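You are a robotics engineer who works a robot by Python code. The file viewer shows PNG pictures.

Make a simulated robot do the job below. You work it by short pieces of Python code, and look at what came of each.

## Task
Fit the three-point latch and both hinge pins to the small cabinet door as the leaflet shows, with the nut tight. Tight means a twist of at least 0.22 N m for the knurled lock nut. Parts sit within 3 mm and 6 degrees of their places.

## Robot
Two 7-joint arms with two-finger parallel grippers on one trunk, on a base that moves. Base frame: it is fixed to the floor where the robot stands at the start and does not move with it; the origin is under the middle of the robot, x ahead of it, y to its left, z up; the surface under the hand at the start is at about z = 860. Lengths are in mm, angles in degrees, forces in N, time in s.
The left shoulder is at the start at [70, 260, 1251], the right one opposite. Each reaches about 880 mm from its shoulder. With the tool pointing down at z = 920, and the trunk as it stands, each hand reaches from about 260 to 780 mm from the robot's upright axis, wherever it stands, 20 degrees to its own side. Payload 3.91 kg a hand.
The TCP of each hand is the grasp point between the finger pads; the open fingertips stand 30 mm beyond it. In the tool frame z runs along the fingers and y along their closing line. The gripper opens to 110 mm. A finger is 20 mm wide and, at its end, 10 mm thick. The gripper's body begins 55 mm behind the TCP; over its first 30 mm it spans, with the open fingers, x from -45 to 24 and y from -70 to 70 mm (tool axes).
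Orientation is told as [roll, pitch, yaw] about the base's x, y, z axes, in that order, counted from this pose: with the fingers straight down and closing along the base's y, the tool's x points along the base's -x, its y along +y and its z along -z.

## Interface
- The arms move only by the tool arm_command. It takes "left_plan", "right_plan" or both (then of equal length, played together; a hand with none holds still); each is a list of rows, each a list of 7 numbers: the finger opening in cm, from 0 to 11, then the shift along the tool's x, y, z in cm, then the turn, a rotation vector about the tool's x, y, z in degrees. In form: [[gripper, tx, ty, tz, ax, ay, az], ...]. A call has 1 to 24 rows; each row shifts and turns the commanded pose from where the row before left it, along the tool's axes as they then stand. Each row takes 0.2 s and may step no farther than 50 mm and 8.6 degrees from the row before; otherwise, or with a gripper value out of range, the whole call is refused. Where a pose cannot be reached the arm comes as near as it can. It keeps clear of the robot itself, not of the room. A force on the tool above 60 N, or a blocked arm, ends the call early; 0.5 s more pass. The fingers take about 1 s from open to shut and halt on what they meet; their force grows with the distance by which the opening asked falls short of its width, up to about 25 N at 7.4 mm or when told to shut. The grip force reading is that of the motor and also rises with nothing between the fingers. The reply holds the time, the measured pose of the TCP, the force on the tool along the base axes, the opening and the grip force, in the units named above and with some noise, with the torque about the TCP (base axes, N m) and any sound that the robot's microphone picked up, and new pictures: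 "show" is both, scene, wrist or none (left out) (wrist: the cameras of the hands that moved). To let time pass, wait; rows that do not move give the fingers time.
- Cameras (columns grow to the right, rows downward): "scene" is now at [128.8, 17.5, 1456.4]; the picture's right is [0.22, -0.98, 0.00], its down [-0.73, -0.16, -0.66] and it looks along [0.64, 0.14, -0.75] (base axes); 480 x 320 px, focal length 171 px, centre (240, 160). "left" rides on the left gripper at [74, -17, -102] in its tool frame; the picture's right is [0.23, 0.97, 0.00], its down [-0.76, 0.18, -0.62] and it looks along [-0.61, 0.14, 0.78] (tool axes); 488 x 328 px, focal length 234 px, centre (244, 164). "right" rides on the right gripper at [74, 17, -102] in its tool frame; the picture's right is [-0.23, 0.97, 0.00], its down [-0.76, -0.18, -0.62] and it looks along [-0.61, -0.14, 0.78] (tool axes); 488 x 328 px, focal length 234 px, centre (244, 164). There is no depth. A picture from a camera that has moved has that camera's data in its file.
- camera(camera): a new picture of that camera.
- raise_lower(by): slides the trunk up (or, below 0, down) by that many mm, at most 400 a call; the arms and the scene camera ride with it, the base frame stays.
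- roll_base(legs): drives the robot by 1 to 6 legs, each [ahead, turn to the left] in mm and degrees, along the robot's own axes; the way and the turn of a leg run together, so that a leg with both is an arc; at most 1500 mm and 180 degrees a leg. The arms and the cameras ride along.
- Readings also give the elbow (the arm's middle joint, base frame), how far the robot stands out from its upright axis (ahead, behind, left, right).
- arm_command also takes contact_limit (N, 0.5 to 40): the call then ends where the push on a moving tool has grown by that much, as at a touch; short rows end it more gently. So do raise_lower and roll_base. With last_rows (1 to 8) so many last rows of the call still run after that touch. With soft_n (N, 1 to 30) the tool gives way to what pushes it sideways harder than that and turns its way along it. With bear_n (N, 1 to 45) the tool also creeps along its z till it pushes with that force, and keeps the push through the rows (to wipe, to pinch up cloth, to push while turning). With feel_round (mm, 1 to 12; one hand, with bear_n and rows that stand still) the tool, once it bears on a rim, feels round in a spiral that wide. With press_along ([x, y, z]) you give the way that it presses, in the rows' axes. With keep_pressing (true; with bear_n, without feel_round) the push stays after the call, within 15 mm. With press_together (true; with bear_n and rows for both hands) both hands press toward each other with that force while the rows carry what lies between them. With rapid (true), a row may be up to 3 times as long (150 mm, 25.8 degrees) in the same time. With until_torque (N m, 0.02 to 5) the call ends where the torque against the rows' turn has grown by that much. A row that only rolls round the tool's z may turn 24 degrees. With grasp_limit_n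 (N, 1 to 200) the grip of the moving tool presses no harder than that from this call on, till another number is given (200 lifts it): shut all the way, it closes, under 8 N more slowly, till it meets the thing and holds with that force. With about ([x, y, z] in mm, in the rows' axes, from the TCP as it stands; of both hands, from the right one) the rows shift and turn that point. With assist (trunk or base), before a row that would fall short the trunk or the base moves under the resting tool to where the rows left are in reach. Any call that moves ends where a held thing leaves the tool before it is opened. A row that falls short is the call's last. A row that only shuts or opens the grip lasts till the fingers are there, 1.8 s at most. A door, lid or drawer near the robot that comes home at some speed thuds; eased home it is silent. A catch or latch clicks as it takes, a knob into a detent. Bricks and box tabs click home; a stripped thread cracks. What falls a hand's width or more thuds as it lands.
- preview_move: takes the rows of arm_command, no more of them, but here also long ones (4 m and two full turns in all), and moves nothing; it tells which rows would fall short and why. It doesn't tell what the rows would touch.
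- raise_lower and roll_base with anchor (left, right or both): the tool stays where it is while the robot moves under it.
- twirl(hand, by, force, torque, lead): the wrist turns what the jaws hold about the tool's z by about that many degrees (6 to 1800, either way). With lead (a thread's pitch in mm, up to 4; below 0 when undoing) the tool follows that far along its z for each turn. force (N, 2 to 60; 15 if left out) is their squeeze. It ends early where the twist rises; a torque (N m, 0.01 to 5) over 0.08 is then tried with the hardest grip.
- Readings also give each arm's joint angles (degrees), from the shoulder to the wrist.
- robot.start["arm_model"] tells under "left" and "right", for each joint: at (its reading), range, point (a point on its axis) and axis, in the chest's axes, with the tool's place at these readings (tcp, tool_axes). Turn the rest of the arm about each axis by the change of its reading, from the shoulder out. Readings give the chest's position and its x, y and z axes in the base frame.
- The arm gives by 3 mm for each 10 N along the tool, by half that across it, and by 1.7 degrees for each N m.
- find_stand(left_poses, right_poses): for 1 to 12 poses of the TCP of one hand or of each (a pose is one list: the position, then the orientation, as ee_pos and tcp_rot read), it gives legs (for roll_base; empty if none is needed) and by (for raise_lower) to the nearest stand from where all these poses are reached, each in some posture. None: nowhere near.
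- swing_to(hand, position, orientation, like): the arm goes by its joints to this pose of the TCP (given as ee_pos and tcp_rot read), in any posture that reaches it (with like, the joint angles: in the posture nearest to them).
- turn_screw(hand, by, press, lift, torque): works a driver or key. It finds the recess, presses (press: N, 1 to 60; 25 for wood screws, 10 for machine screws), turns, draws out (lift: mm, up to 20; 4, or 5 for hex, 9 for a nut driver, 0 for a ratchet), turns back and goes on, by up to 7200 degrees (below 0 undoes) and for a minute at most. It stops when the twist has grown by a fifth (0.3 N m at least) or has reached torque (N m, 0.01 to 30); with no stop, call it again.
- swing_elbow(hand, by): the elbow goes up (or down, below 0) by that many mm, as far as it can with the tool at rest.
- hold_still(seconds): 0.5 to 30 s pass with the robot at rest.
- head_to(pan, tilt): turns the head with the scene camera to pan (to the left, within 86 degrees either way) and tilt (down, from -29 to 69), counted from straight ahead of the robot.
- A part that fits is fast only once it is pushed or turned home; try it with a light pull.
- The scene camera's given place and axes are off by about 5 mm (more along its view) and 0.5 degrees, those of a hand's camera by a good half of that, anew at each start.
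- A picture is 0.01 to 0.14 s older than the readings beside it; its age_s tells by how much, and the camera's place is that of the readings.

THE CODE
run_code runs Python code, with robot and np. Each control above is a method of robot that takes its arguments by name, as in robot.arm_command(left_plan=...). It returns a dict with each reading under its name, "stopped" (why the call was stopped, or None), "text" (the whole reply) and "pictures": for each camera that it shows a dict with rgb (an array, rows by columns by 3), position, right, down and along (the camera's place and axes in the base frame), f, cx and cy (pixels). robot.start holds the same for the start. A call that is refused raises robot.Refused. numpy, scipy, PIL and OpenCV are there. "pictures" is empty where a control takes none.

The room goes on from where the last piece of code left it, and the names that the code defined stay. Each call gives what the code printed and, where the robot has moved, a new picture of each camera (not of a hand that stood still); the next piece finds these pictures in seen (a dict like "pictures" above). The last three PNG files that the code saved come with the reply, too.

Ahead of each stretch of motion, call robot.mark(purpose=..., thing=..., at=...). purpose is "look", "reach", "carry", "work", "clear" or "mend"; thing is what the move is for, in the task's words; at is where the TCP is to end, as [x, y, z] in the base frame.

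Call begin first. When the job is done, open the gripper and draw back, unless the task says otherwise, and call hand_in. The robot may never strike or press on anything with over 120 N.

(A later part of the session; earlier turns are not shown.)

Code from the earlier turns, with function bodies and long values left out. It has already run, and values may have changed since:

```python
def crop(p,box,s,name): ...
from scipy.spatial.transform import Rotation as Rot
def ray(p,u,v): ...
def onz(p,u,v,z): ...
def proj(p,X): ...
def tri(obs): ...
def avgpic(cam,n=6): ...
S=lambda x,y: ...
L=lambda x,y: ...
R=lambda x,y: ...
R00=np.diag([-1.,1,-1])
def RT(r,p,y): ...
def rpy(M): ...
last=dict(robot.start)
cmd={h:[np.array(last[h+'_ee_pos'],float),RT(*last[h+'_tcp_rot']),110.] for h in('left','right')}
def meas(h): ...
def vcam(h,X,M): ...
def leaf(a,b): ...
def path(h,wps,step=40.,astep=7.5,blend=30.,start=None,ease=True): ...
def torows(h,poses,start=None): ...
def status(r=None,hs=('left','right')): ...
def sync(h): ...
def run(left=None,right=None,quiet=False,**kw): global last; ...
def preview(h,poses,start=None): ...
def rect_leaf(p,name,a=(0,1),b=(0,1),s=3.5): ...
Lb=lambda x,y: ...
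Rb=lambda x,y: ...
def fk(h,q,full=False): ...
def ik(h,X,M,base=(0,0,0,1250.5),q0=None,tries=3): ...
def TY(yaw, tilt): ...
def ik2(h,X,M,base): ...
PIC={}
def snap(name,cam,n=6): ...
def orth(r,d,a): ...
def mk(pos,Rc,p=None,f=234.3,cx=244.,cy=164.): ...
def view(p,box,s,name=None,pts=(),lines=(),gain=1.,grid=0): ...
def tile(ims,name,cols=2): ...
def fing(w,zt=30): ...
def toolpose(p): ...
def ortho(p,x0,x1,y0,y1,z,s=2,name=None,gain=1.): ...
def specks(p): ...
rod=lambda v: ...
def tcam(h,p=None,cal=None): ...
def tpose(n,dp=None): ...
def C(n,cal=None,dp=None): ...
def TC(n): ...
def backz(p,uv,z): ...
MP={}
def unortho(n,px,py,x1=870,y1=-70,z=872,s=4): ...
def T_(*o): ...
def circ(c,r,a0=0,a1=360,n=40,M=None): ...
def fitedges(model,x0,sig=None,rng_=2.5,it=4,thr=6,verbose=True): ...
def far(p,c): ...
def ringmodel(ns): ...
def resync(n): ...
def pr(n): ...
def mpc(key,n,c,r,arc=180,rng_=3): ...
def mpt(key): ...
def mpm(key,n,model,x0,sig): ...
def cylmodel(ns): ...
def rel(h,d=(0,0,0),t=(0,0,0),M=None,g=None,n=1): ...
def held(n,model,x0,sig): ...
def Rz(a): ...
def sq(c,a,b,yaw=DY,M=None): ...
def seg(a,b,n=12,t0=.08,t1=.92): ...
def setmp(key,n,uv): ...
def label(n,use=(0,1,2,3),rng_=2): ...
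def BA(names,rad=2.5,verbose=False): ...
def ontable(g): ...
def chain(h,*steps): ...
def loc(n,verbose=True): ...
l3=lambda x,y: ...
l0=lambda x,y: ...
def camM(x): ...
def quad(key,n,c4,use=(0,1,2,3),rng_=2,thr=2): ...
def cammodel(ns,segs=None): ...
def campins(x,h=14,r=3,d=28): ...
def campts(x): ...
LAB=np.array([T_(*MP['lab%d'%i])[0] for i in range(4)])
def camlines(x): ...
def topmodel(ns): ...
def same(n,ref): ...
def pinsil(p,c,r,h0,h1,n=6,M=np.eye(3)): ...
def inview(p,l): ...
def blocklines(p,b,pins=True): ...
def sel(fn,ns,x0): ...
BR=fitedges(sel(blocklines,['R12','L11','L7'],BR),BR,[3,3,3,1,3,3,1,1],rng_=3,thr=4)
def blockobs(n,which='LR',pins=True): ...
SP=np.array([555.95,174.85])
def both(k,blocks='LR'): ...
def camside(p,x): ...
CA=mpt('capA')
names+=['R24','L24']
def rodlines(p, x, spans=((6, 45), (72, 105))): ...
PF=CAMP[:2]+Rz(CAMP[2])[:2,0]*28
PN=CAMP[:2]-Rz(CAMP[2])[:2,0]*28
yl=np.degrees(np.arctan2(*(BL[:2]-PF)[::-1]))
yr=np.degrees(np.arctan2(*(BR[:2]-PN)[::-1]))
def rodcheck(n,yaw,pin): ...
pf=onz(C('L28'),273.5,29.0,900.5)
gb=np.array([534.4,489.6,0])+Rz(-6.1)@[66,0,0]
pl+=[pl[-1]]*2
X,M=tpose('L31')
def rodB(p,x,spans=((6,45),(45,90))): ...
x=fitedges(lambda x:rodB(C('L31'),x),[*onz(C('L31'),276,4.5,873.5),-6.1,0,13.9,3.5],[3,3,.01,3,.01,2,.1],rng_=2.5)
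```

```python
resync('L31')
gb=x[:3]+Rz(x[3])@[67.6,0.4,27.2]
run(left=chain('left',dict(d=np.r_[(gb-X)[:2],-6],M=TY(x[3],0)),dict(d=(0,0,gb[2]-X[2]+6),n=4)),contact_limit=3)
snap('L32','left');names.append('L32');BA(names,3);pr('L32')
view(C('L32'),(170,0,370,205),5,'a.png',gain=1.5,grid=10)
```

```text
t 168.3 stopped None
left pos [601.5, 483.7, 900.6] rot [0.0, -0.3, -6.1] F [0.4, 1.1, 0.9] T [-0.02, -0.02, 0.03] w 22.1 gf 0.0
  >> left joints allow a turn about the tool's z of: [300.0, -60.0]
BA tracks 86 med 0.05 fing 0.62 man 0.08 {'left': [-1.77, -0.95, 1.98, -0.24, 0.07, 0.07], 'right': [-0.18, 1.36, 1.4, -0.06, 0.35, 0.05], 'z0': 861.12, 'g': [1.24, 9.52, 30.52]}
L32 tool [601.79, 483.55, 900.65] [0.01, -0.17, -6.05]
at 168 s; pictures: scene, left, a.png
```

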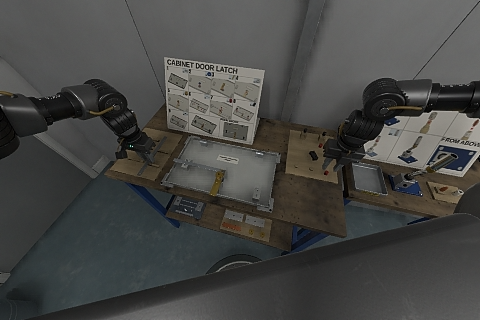

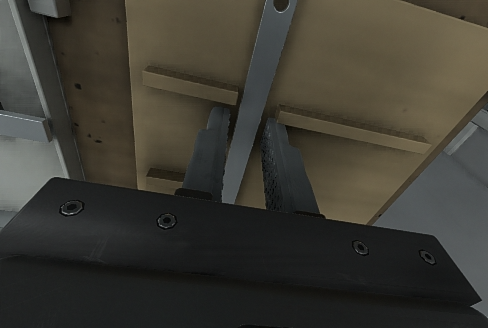

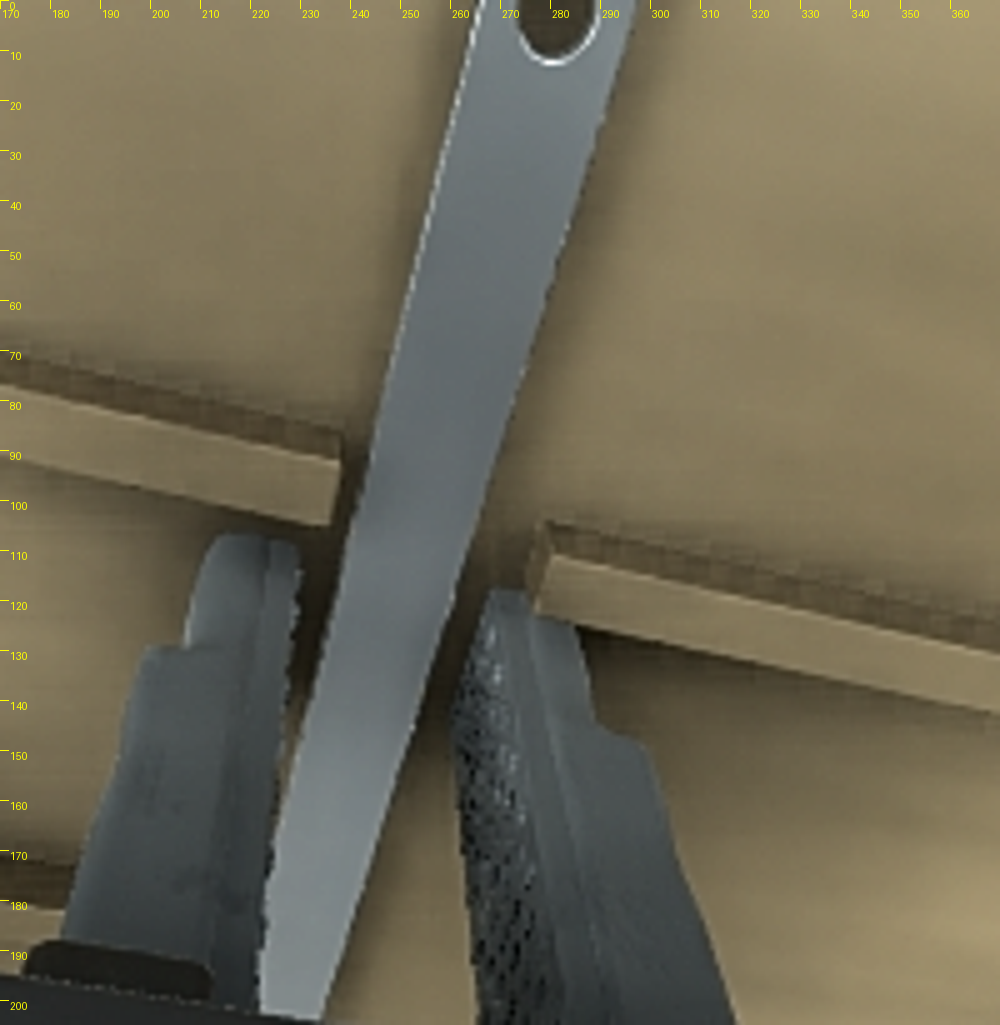

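```python
resync('L32')
run(left=rel('left',g=0))
snap('L33','left');names.append('L33');BA(names,3)
X,M=tpose('L33');x=fitedges(lambda x:rodB(C('L33'),x,((6,48),)),x,[3,3,.01,3,.01,2,.1],rng_=2.5);rh_t=M.T@(x[:3]-X);print(rh_t,x[3]-rpy(M)[2])
assert last['left_grip_width']>9
resync('L33')
Mt=Rz(yr)@Rot.from_euler('y',-.7,degrees=True).as_matrix()@R00;tg=np.r_[PN+[.3,0],912]-Mt@rh_t
robot.mark(purpose='carry',thing='second rod',at=tg.tolist())
pl=path('left',[(cmd['left'][0]+[0,0,68],None),(tg+[0,0,30],Mt),(tg,None)],step=30,astep=6.5);pl+=[pl[-1]]*2
run(left=pl)
snap('L34','left');names.append('L34');BA(names,3);pr('L34')
X,M=tpose('L34');x=fitedges(lambda x:rodB(C('L34'),x,((6,48),))+rodB(C('L34'),x,((80,115),))[2:],[*(X+M@rh_t),yr,0,14,3.5],[3,3,5,3,1,.01,.01],rng_=3);print(M.T@(x[:3]-X))
view(C('L34'),(150,0,450,205),5,'a.png',gain=1.3,grid=10,lines=[l for p,l in rodB(C('L34'),x)]+[np.r_[LAB,LAB[:1]],circ([*SP,910.3],12.6)])
```

```text
t 169.0 stopped None
left pos [601.7, 483.6, 900.6] rot [0.1, -0.3, -6.1] F [0.7, -0.2, 0.6] T [-0.01, 0.0, -0.03] w 13.2 gf 25.3
  >> left_mean force: [-0.04, 0.06, 0.17]
  >> right_mean force: [0.1, -0.09, -0.08]
  >> left joints allow a turn about the tool's z of: [300.0, -60.0]
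BA tracks 87 med 0.05 fing 0.62 man 0.08 {'left': [-1.77, -0.93, 2.03, -0.25, 0.07, 0.07], 'right': [-0.21, 1.32, 1.4, -0.05, 0.37, 0.04], 'z0': 861.13, 'g': [1.23, 9.51, 30.49]}
fit [534.95, 490.26, 873.5, -6.0, -0.0, 13.99, 3.51] n 60 / 60 med px 0.19
[67.4 -0.4 26.9] 0.04805624747791537
t 173.3 stopped None
left pos [519.6, 111.3, 937.7] rot [-0.1, -0.8, -96.0] F [-0.4, 0.1, 0.1] T [0.02, 0.0, 0.02] w 13.2 gf 25.3
  >> left_mean force: [-0.11, 0.07, -1.06]
  >> right_mean force: [0.08, -0.09, 0.22]
  >> left joints allow a turn about the tool's z of: [220.0, -90.0]
BA tracks 88 med 0.05 fing 0.62 man 0.08 {'left': [-1.94, -0.84, 2.04, -0.21, 0.05, 0.05], 'right': [-0.21, 1.35, 1.47, -0.06, 0.36, 0.05], 'z0': 861.14, 'g': [1.2, 9.5, 30.45]}
L34 tool [519.2, 108.95, 938.9] [-0.09, -0.67, -96.05]
fit [525.83, 175.39, 913.95, -96.49, 0.08, 14.0, 3.5] n 77 / 80 med px 0.13
[67.1 -0.4 24.2]
at 173 s; pictures: scene, left, a.png
```

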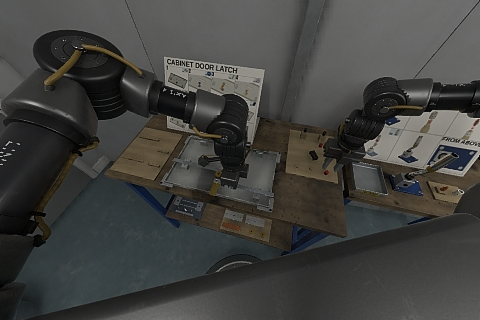

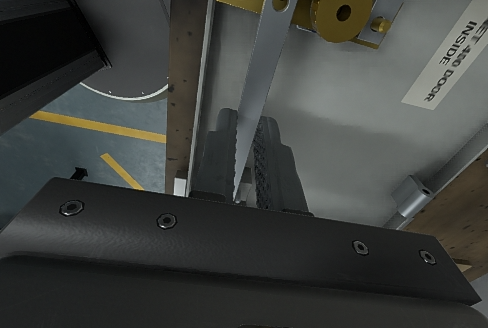

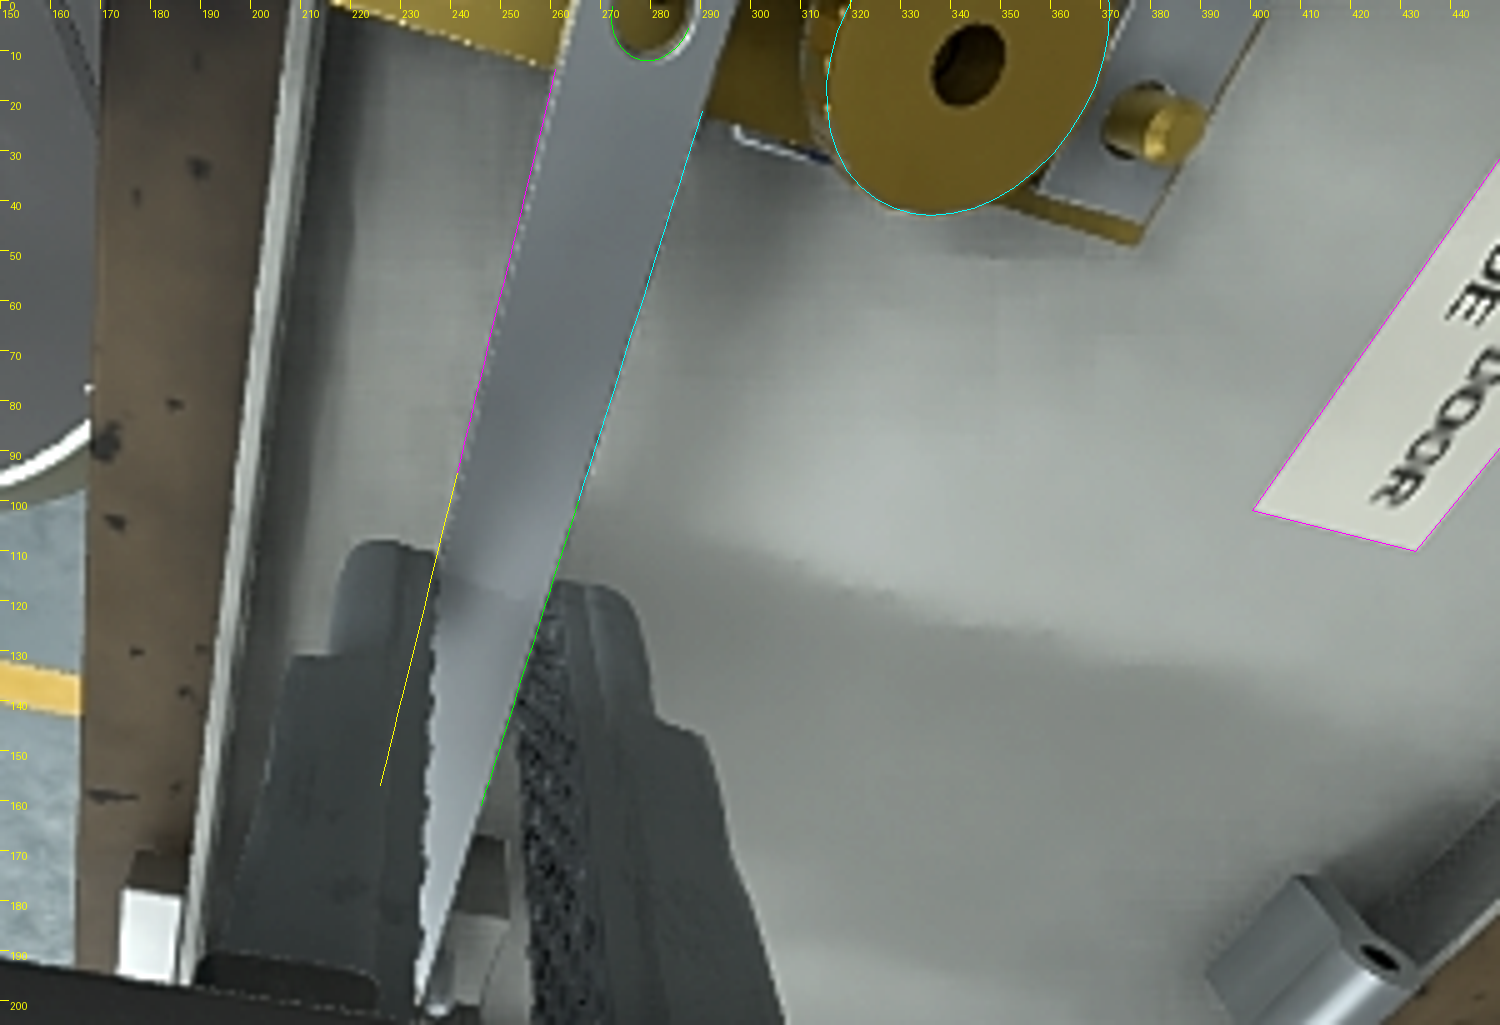

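```python
for n in('L26','L27','L28','L29','L30','L34'): mpc('nutc',n,[556.2,174.8,910.3],3.1,rng_=4)
mpc('nutc','R23',[556,174.8,910.3],3.1,rng_=2)
label('L34',use=(1,2),rng_=2)
for n in('L27','L28','L29','L30'): label(n,use=(0,3),rng_=4)
setmp('pf','L34',(150+1184/5,131/5));setmp('pf','L28',(273.5,29));setmp('pf','L29',(250+413/16,431/16));setmp('pf','L30',(250+428/16,505/16));setmp('pf','R23',(200+299/8,50+283/8))
setmp('pn','L26',(60+1382/4.5,214/4.5));setmp('pn','R23',(200+352/8,50+890/8));setmp('pn','L30',(100+(1770-900)/3,193/3))
names+=['L28','L29','L30'];BA(names,2.5);pr('L34');NC=mpt('nutc');pf=mpt('pf');pn=mpt('pn')
def rodpose(n,g,yaw):   # g: grip point on the rod's top face in tool axes; fit yaw, pitch, side shift, hole distance
    X,M=tpose(n)
    def full(y):
        Mr=Rot.from_euler('yz',[y[1],y[0]],degrees=True).as_matrix();return np.r_[X+M@(g+[0,y[2],0])-Mr[:,0]*y[3],y[0],y[1],14,3.5]
    y=fitedges(lambda y:rodB(C(n),full(y),((3,25),(25,50)))+rodB(C(n),full(y),((85,118),))[2:],[yaw,0,0,67.4],[3,3,1,1],rng_=2.5);return full(y)
g=np.array([0,-.4,26.9]);rodpose('L33',g,-6);x=rodpose('L34',g,yr);print(x)
tile([view(C(n),(240,0,310,60),12,gain=1.3,grid=10) for n in('L33','L34')],'a.png')
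```

```text
fit [556.42, 174.69, 3.22] n 30 / 30 med px 0.1
fit [556.22, 174.51, 3.21] n 30 / 30 med px 0.09
fit [556.26, 174.31, 3.22] n 30 / 30 med px 0.09
fit [555.52, 174.43, 3.23] n 30 / 30 med px 0.11
fit [556.28, 175.45, 3.24] n 30 / 30 med px 0.1
fit [556.28, 174.83, 3.26] n 30 / 30 med px 0.05
fit [555.43, 174.63, 3.02] n 30 / 30 med px 0.08
BA tracks 89 med 0.05 fing 0.64 man 0.11 {'left': [-2.04, -0.79, 1.93, -0.17, 0.04, 0.04], 'right': [-0.13, 1.31, 1.5, -0.09, 0.37, 0.05], 'z0': 861.14, 'g': [1.2, 9.5, 30.43]}
L34 tool [519.14, 108.77, 938.63] [-0.06, -0.68, -96.04]
nutc [556.12, 174.72, 910.68] [0.1, 0.3, 0.0, 0.1, 0.1, 0.1, 0.1]
pf [583.59, 171.07, 900.76] [0.3, 0.1, 0.1, 0.2, 0.0]
pn [528.3, 178.08, 900.68] [0.0, 0.0, 0.0]
fit [-6.06, -0.81, 0.1, 67.23] n 120 / 120 med px 0.18
fit [-95.94, 2.79, -0.04, 67.23] n 115 / 120 med px 0.19
[525.6 175.3 915.  -95.9   2.8  14.    3.5]
at 173 s; pictures: a.png
```

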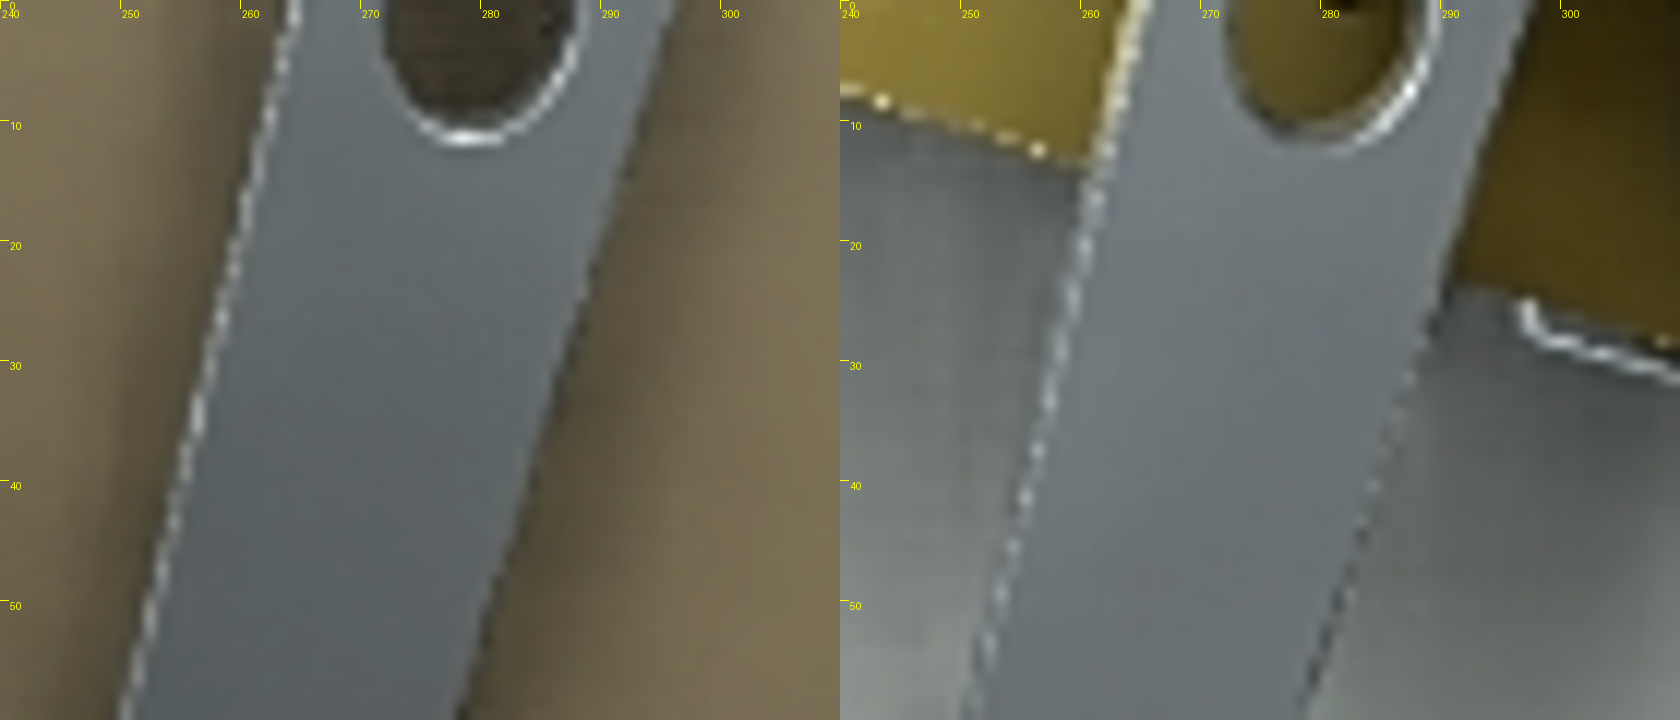

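```python
resync('L34');X,M=tpose('L34')
rh_t=M.T@(x[:3]-[0,0,.5]-X);rod_t=M.T@Rot.from_euler('yz',[2.3,x[3]],degrees=True).as_matrix()
yr=np.degrees(np.arctan2(*(BR[:2]-pn[:2])[::-1]))
Mt=Rz(yr)@rod_t.T;tg=np.r_[pn[:2]-[.3,.4],907.5]-Mt@rh_t
run(left=rel('left',d=tg-cmd['left'][0],M=Mt,n=2)+[(tg,Mt,0)]*2)
def rodcheckB(n):
    snap(n,'left');mpc('nutc',n,NC,3.2,rng_=4);label(n,use=(1,2),rng_=4);loc(n)
    x=rodpose(n,g,yr);print('hole',x[:5].round(2),'to pin',(pn-x[:3]).round(2),'tail off',Rz(x[3]).T@(BR[:3]-x[:3]))
    tile([view(C(n),(255,0,305,50),16,gain=1.6,grid=10,lines=[circ([x[0],x[1],900.6],1.8)]),view(C(n),(150,0,450,210),3,gain=1.4)],'a.png');return x
x=rodcheckB('L35')
```

```text
t 174.3 stopped None
left pos [521.3, 114.3, 936.0] rot [-0.2, -2.7, -96.5] F [-1.0, -0.1, -0.8] T [0.02, -0.01, 0.0] w 13.2 gf 25.2
  >> left_mean force: [-0.22, 0.01, -0.89]
  >> right_mean force: [-0.2, 0.03, -0.12]
  >> left joints allow a turn about the tool's z of: [240.0, -90.0]
fit [555.75, 175.64, 3.25] n 30 / 30 med px 0.1
loc L35 3 [0.24, -0.86, 0.2, -0.01, 0.0, -0.06] rms 0.03
L35 tool [521.7, 112.21, 934.06] [-0.14, -2.64, -96.58]
fit [-96.66, -0.16, -0.04, 67.09] n 114 / 120 med px 0.2
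hole [528.8 177.7 907.  -96.7  -0.2] to pin [-0.5  0.4 -6.3] tail off [149.8   0.4 -19.4]
at 174 s; pictures: scene, left, a.png
```

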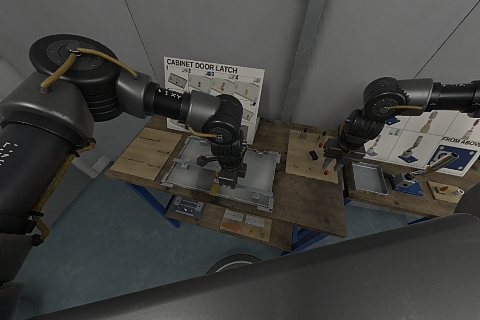

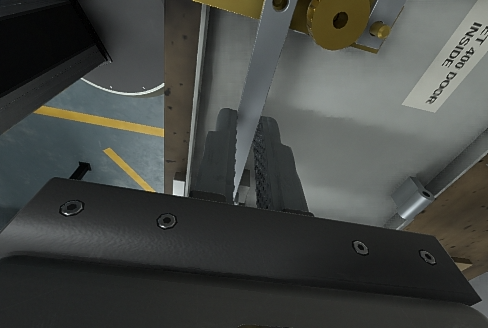

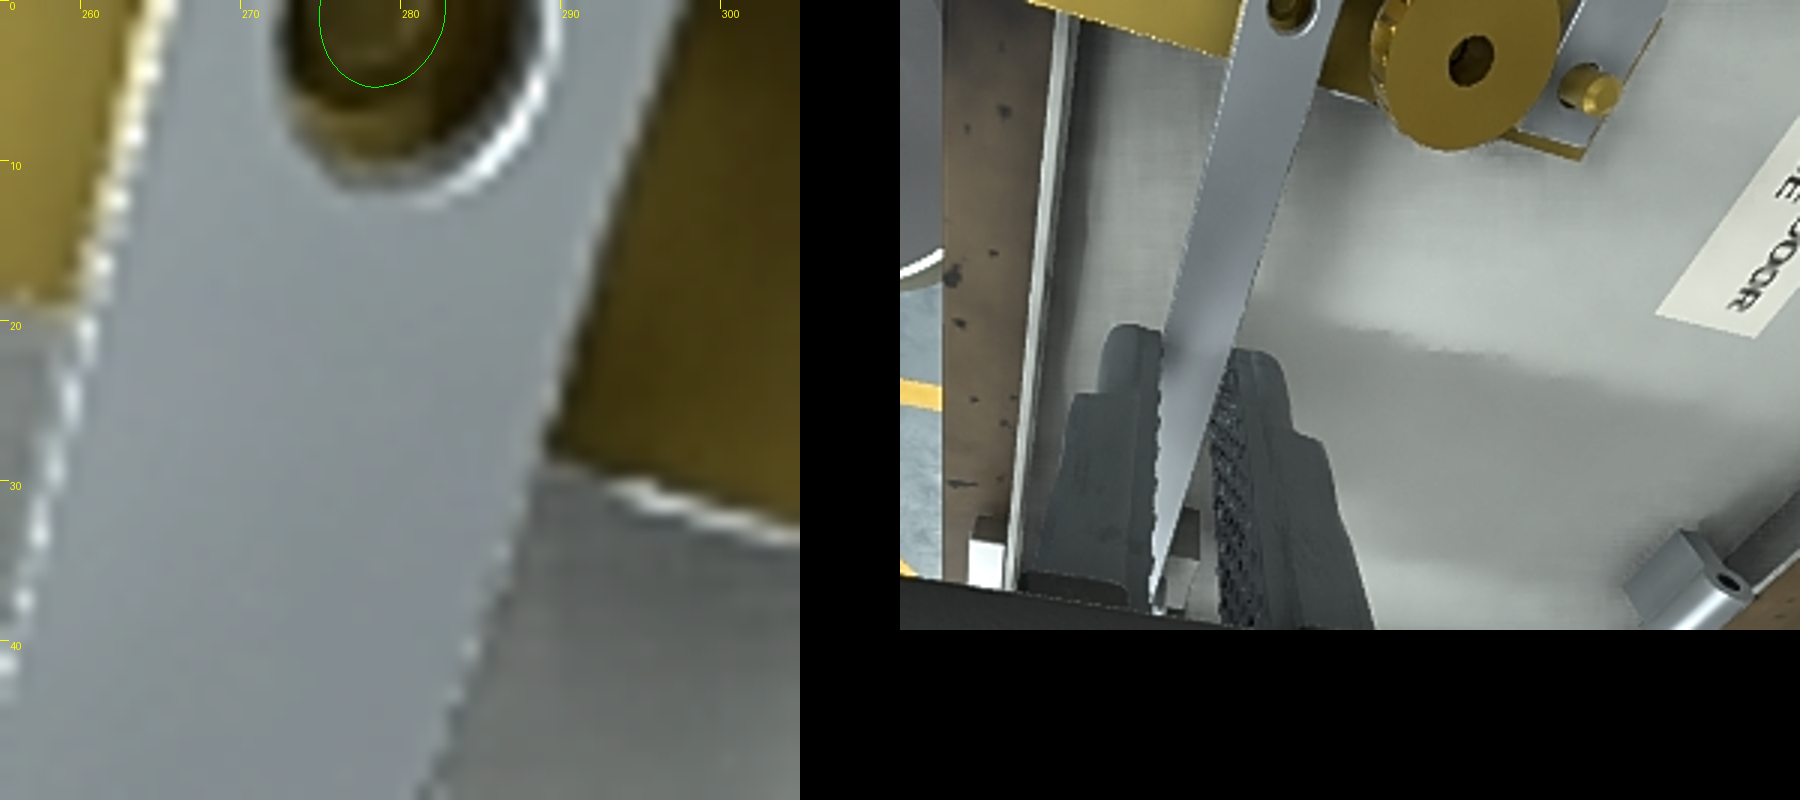

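```python
resync('L35')
run(left=chain('left',dict(d=(-.5,.3,-1)),dict(d=(0,0,-7.5),n=5)),contact_limit=2.5)
x=rodcheckB('L36')
```

```text
t 176.3 stopped stopped in row 6 (left hand): the force on the tool changed by as much as was asked; the commanded pose now lies on the row's line, as far along as the tool got
left pos [522.3, 114.5, 926.2] rot [-0.2, -2.5, -96.4] F [-0.5, 0.2, 0.9] T [0.1, 0.01, 0.06] w 13.2 gf 25.3
  >> left joints allow a turn about the tool's z of: [230.0, -90.0]
  >> stopped in row 6 (left hand): the force on the tool changed by as much as was asked; the commanded pose now lies on the row's line, as far along as the tool got
fit [556.09, 175.39, 3.27] n 30 / 30 med px 0.1
loc L36 3 [-0.17, -0.6, 0.47, -0.0, -0.02, -0.0] rms 0.07
L36 tool [522.33, 112.8, 925.86] [-0.13, -2.5, -96.44]
fit [-96.38, 4.2, -0.14, 67.25] n 107 / 120 med px 0.19
hole [529.  178.4 903.9 -96.4   4.2] to pin [-0.8 -0.3 -3.2] tail off [150.5  -0.5 -16.3]
at 176 s; pictures: scene, left, a.png
```

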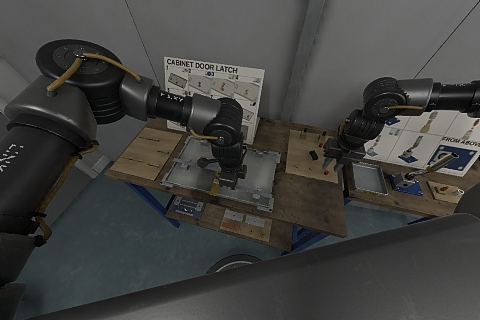

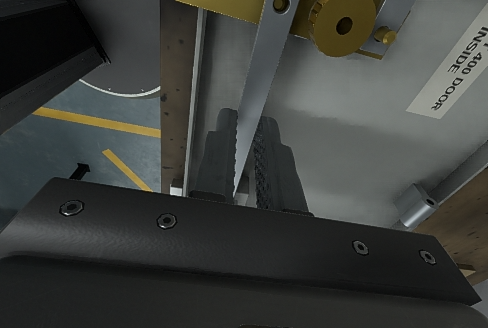

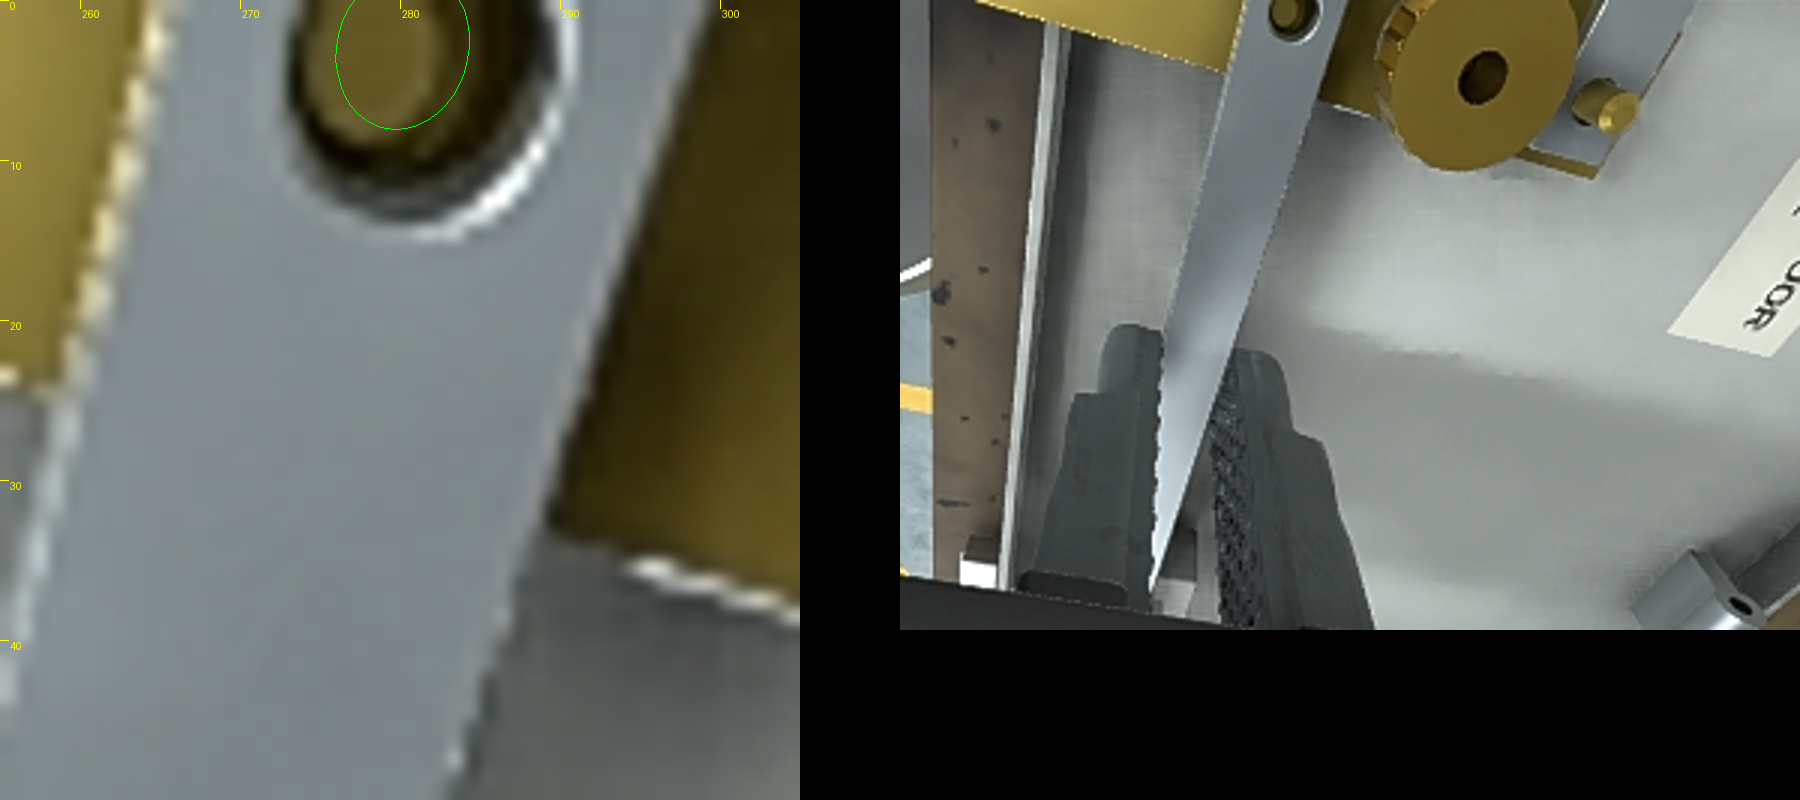

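```python
def about(h,pt,axis,ang,n=1,start=None,d=(0,0,0)):
    p,M,g_=start or cmd[h];o=[]
    for i in range(1,n+1):
        Rr=Rot.from_rotvec(np.array(axis)*np.radians(ang)*i/n).as_matrix();o.append((pt+Rr@(p-pt)+np.array(d)*i/n,Rr@M,g_))
    return o
resync('L36')
robot.mark(purpose='mend',thing='second rod',at=[521.4,112,920])
Mr=Rot.from_euler('yz',[x[4],x[3]],degrees=True).as_matrix();pv=x[:3]+Mr[:,0]*150
a=chain('left',dict(d=(-1.0,-.5,0)),dict())
run(left=a+about('left',pv+[-1,-.5,0],Mr[:,1],-2.0,4,start=a[-1]),contact_limit=2.5)
x=rodcheckB('L37')
```

```text
t 178.1 stopped None
left pos [521.9, 115.5, 923.8] rot [0.0, -5.0, -96.5] F [0.1, 0.2, -1.4] T [0.04, -0.03, -0.03] w 13.2 gf 25.2
  >> left joints allow a turn about the tool's z of: [250.0, -90.0]
fit [556.45, 175.45, 3.28] n 30 / 30 med px 0.1
loc L37 3 [-0.31, -0.75, 0.18, 0.03, -0.03, 0.11] rms 0.23
L37 tool [521.16, 113.7, 923.62] [-0.03, -4.96, -96.48]
fit [-96.38, 1.85, -0.13, 67.13] n 110 / 120 med px 0.14
hole [527.8 178.1 899.  -96.4   1.9] to pin [ 0.5 -0.1  1.7] tail off [150.1   0.7 -11.4]
at 178 s; pictures: scene, a.png
```

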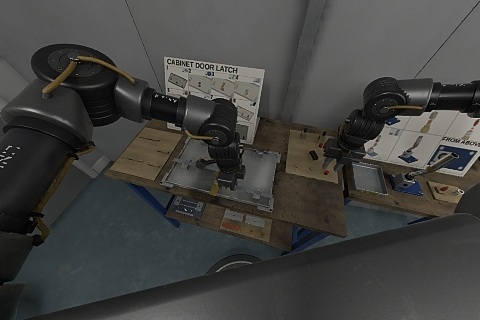

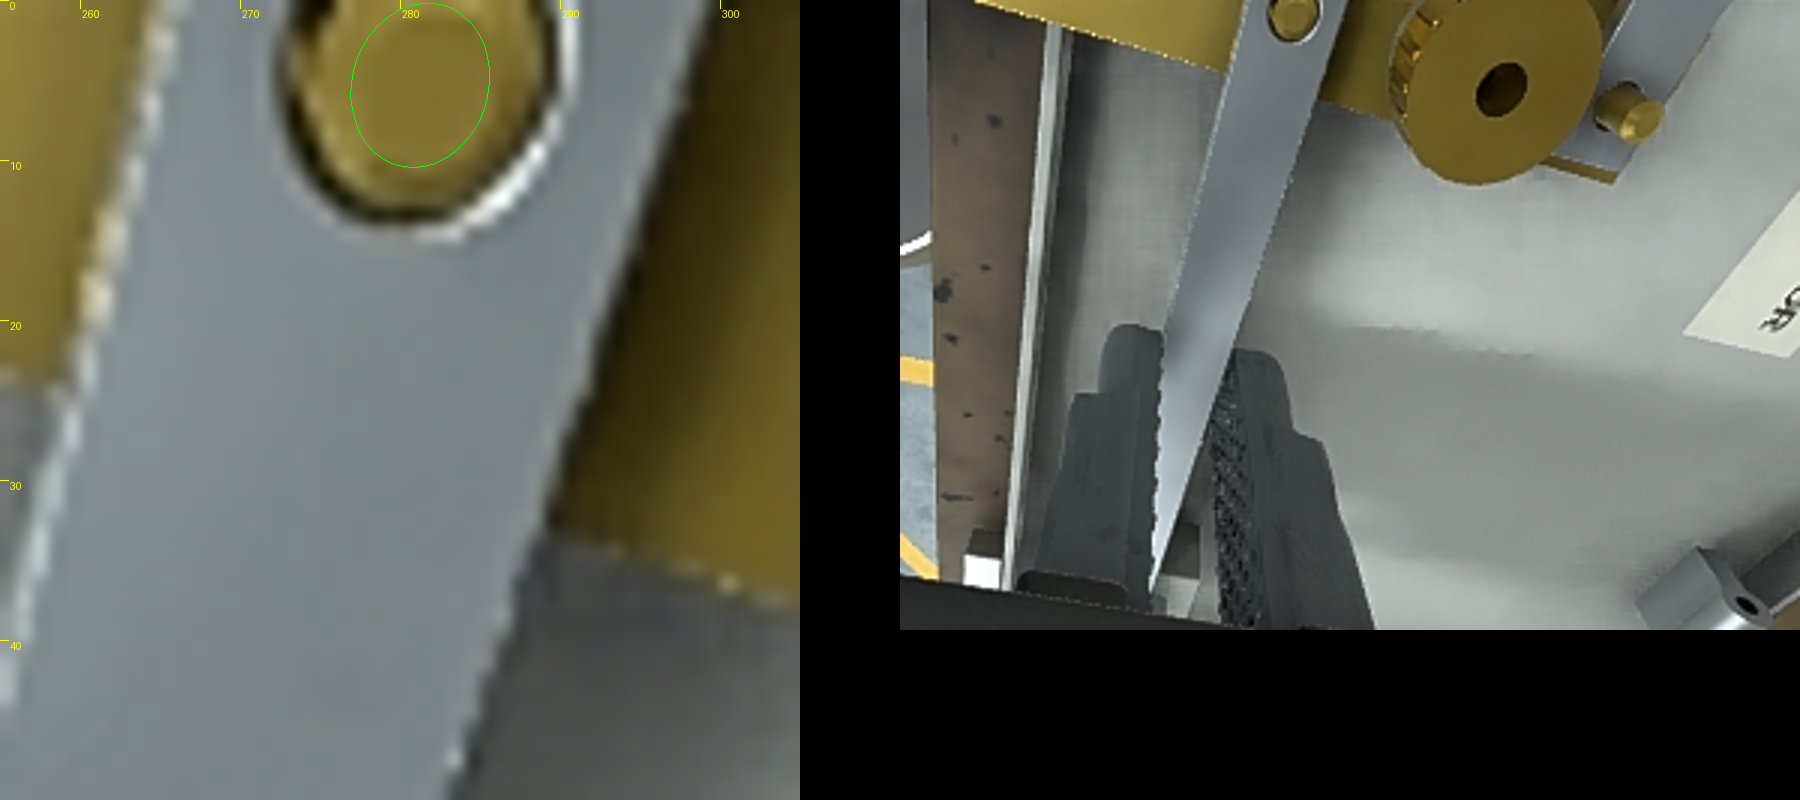

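```python
resync('L37')
robot.mark(purpose='carry',thing='second rod',at=[521.3,114.5,918])
Mr=Rot.from_euler('yz',[x[4],x[3]],degrees=True).as_matrix();pv=x[:3]+Mr[:,0]*150
a=about('left',pv,Mr[:,1],-1.7,3,d=(.1,0,-1.5));a+=[(a[-1][0]-[0,0,1.7*i],a[-1][1],0) for i in(1,2)]
run(left=a,contact_limit=3.5)
x=rodcheckB('L38')
```

```text
t 179.9 stopped stopped in row 5 (left hand): the force on the tool changed by as much as was asked; the commanded pose now lies on the row's line, as far along as the tool got
left pos [522.6, 115.0, 917.9] rot [-0.2, -6.7, -96.5] F [-1.1, 1.3, -0.4] T [0.01, -0.01, 0.01] w 13.2 gf 24.5
  >> left joints allow a turn about the tool's z of: [260.0, -100.0]
  >> stopped in row 5 (left hand): the force on the tool changed by as much as was asked; the commanded pose now lies on the row's line, as far along as the tool got
fit [555.85, 175.85, 3.24] n 30 / 30 med px 0.1
loc L38 3 [0.12, -1.05, 0.24, -0.0, -0.01, -0.03] rms 0.06
L38 tool [521.29, 113.75, 917.59] [-0.02, -6.62, -96.45]
fit [-96.36, -0.14, -0.12, 67.05] n 105 / 120 med px 0.19
hole [527.9 177.4 890.7 -96.4  -0.1] to pin [ 0.5  0.7 10. ] tail off [149.3   0.5  -3.1]
at 180 s; pictures: scene, left, a.png
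```

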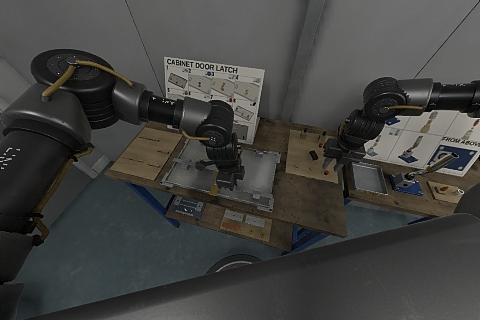

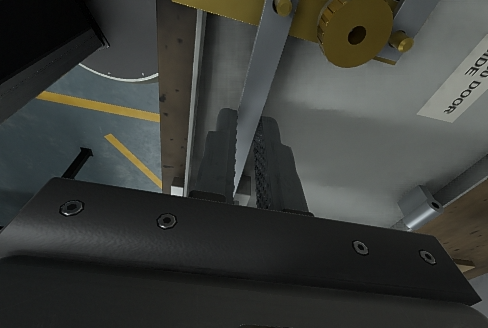

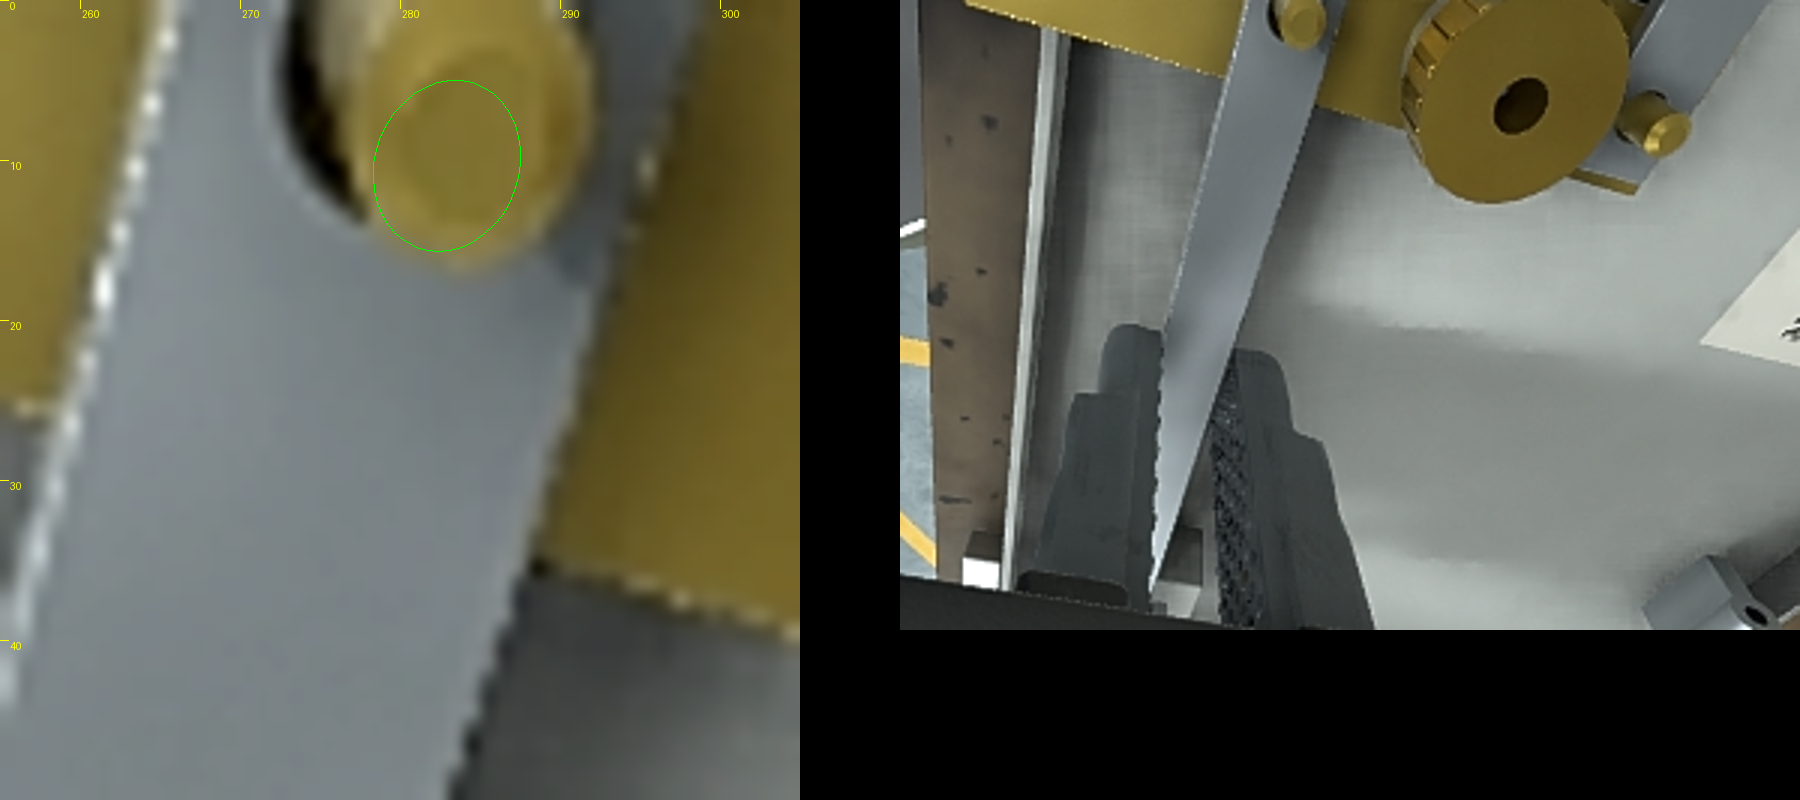

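```python
def capfit(n,c):
    return fitedges(cylmodel([n]),[*c,7,15],[9,9,.01,9,9],rng_=4)
resync('L38')
robot.mark(purpose='clear',thing='second rod',at=[572,350,955])
run(left=rel('left',g=22),quiet=True)
snap('R39','right')
for n in('R24','R39'):
    for k in('peg1','peg2'): mpc(k,n,T_(*MP[k])[0],7.6,arc=110,rng_=3)
    mpc('gB2',n,T_(*MP['gB2'])[0],3,rng_=4);mpm('capA',n,cylmodel,[*CA,7,15],[9,9,.01,9,9])
names.append('R39');BA(names,2.5);pr('R39');CA=mpt('capA');resync('R39')
tg=np.r_[CA[:2],CA[2]-9+30.5]
robot.mark(purpose='reach',thing='first red cap',at=tg.tolist())
pl=path('left',[(cmd['left'][0]+[0,0,60],None),([560,290,985],TY(-96,-22),55),([572,350,958],TY(-96,-30),60)])
run(left=pl,right=path('right',[(tg,TY(174,0),26)],step=8))
snap('R40','right');snap('L40','left')
X,M=tpose('R40');x=capfit('R40',CA);print(M.T@(x[:3]-X))
run(right=rel('right',g=0),grasp_limit_n=200)
snap('R41','right');names.append('R41')
for k in('peg1','peg2'): mpc(k,'R41',T_(*MP[k])[0],7.6,arc=110,rng_=3)
mpc('gB2','R41',T_(*MP['gB2'])[0],3,rng_=4);loc('R41')
view(C('R41'),(205,100,280,165),12,'a.png',grid=10);view(C('L40'),(170,20,370,205),6,'b.png',grid=10,gain=1.3)
```

```text
fit [662.4, -119.71, 7.54] n 30 / 30 med px 0.11
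fit [656.71, -179.53, 7.55] n 29 / 30 med px 0.12
fit [712.79, -195.26, 3.05] n 30 / 30 med px 0.1
fit [643.46, -233.15, 884.57, 6.97, 14.57] n 40 / 40 med px 0.11
fit [660.89, -118.25, 7.61] n 30 / 30 med px 0.11
fit [655.19, -178.59, 7.64] n 30 / 30 med px 0.18
fit [711.82, -194.76, 3.07] n 30 / 30 med px 0.1
fit [642.19, -232.72, 884.57, 7.07, 14.08] n 40 / 40 med px 0.1
BA tracks 91 med 0.05 fing 0.65 man 0.1 {'left': [-2.02, -0.78, 1.91, -0.17, 0.03, 0.05], 'right': [-0.11, 1.3, 1.5, -0.08, 0.37, 0.06], 'z0': 861.18, 'g': [1.21, 9.5, 30.45]}
R39 tool [646.11, -233.66, 933.81] [-0.09, -0.14, 174.16]
capA [643.42, -233.15, 884.5] [0.0, 0.0, 0.1, 0.0, 0.0]
t 182.9 stopped None
left pos [572.9, 352.3, 956.0] rot [-0.1, -30.0, -96.1] F [-0.1, 0.2, -0.6] T [0.03, -0.03, -0.02] w 60.1 gf 0.1
right pos [643.9, -232.2, 905.2] rot [-0.1, -0.2, 174.1] F [-0.5, -0.1, -0.1] T [-0.03, -0.03, 0.0] w 26.6 gf 0.0
  >> left joints allow a turn about the tool's z of: [220.0, -140.0]
  >> right joints allow a turn about the tool's z of: [180.0, -160.0]
fit [643.77, -233.17, 884.5, 7.06, 14.06] n 38 / 40 med px 0.18
[ 0.8  0.6 22.1]
t 183.7 stopped None
right pos [644.2, -232.1, 905.0] rot [0.0, -0.2, 174.1] F [0.3, 0.3, -0.1] T [0.01, 0.03, -0.01] w 13.5 gf 25.2
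  >> left_mean force: [0.09, 0.19, -0.03]
  >> right_mean force: [-0.14, -0.05, -0.16]
  >> right joints allow a turn about the tool's z of: [180.0, -160.0]
fit [662.74, -119.36, 7.53] n 30 / 30 med px 0.11
fit [656.71, -178.99, 7.63] n 30 / 30 med px 0.22
fit [713.28, -195.57, 3.02] n 30 / 30 med px 0.12
loc R41 3 [-0.44, -0.01, -0.13, 0.01, -0.02, 0.03] rms 0.11
R41 tool [643.0, -232.44, 906.23] [-0.06, -0.18, 174.12]
at 184 s; pictures: scene, right, left, a.png, b.png
```

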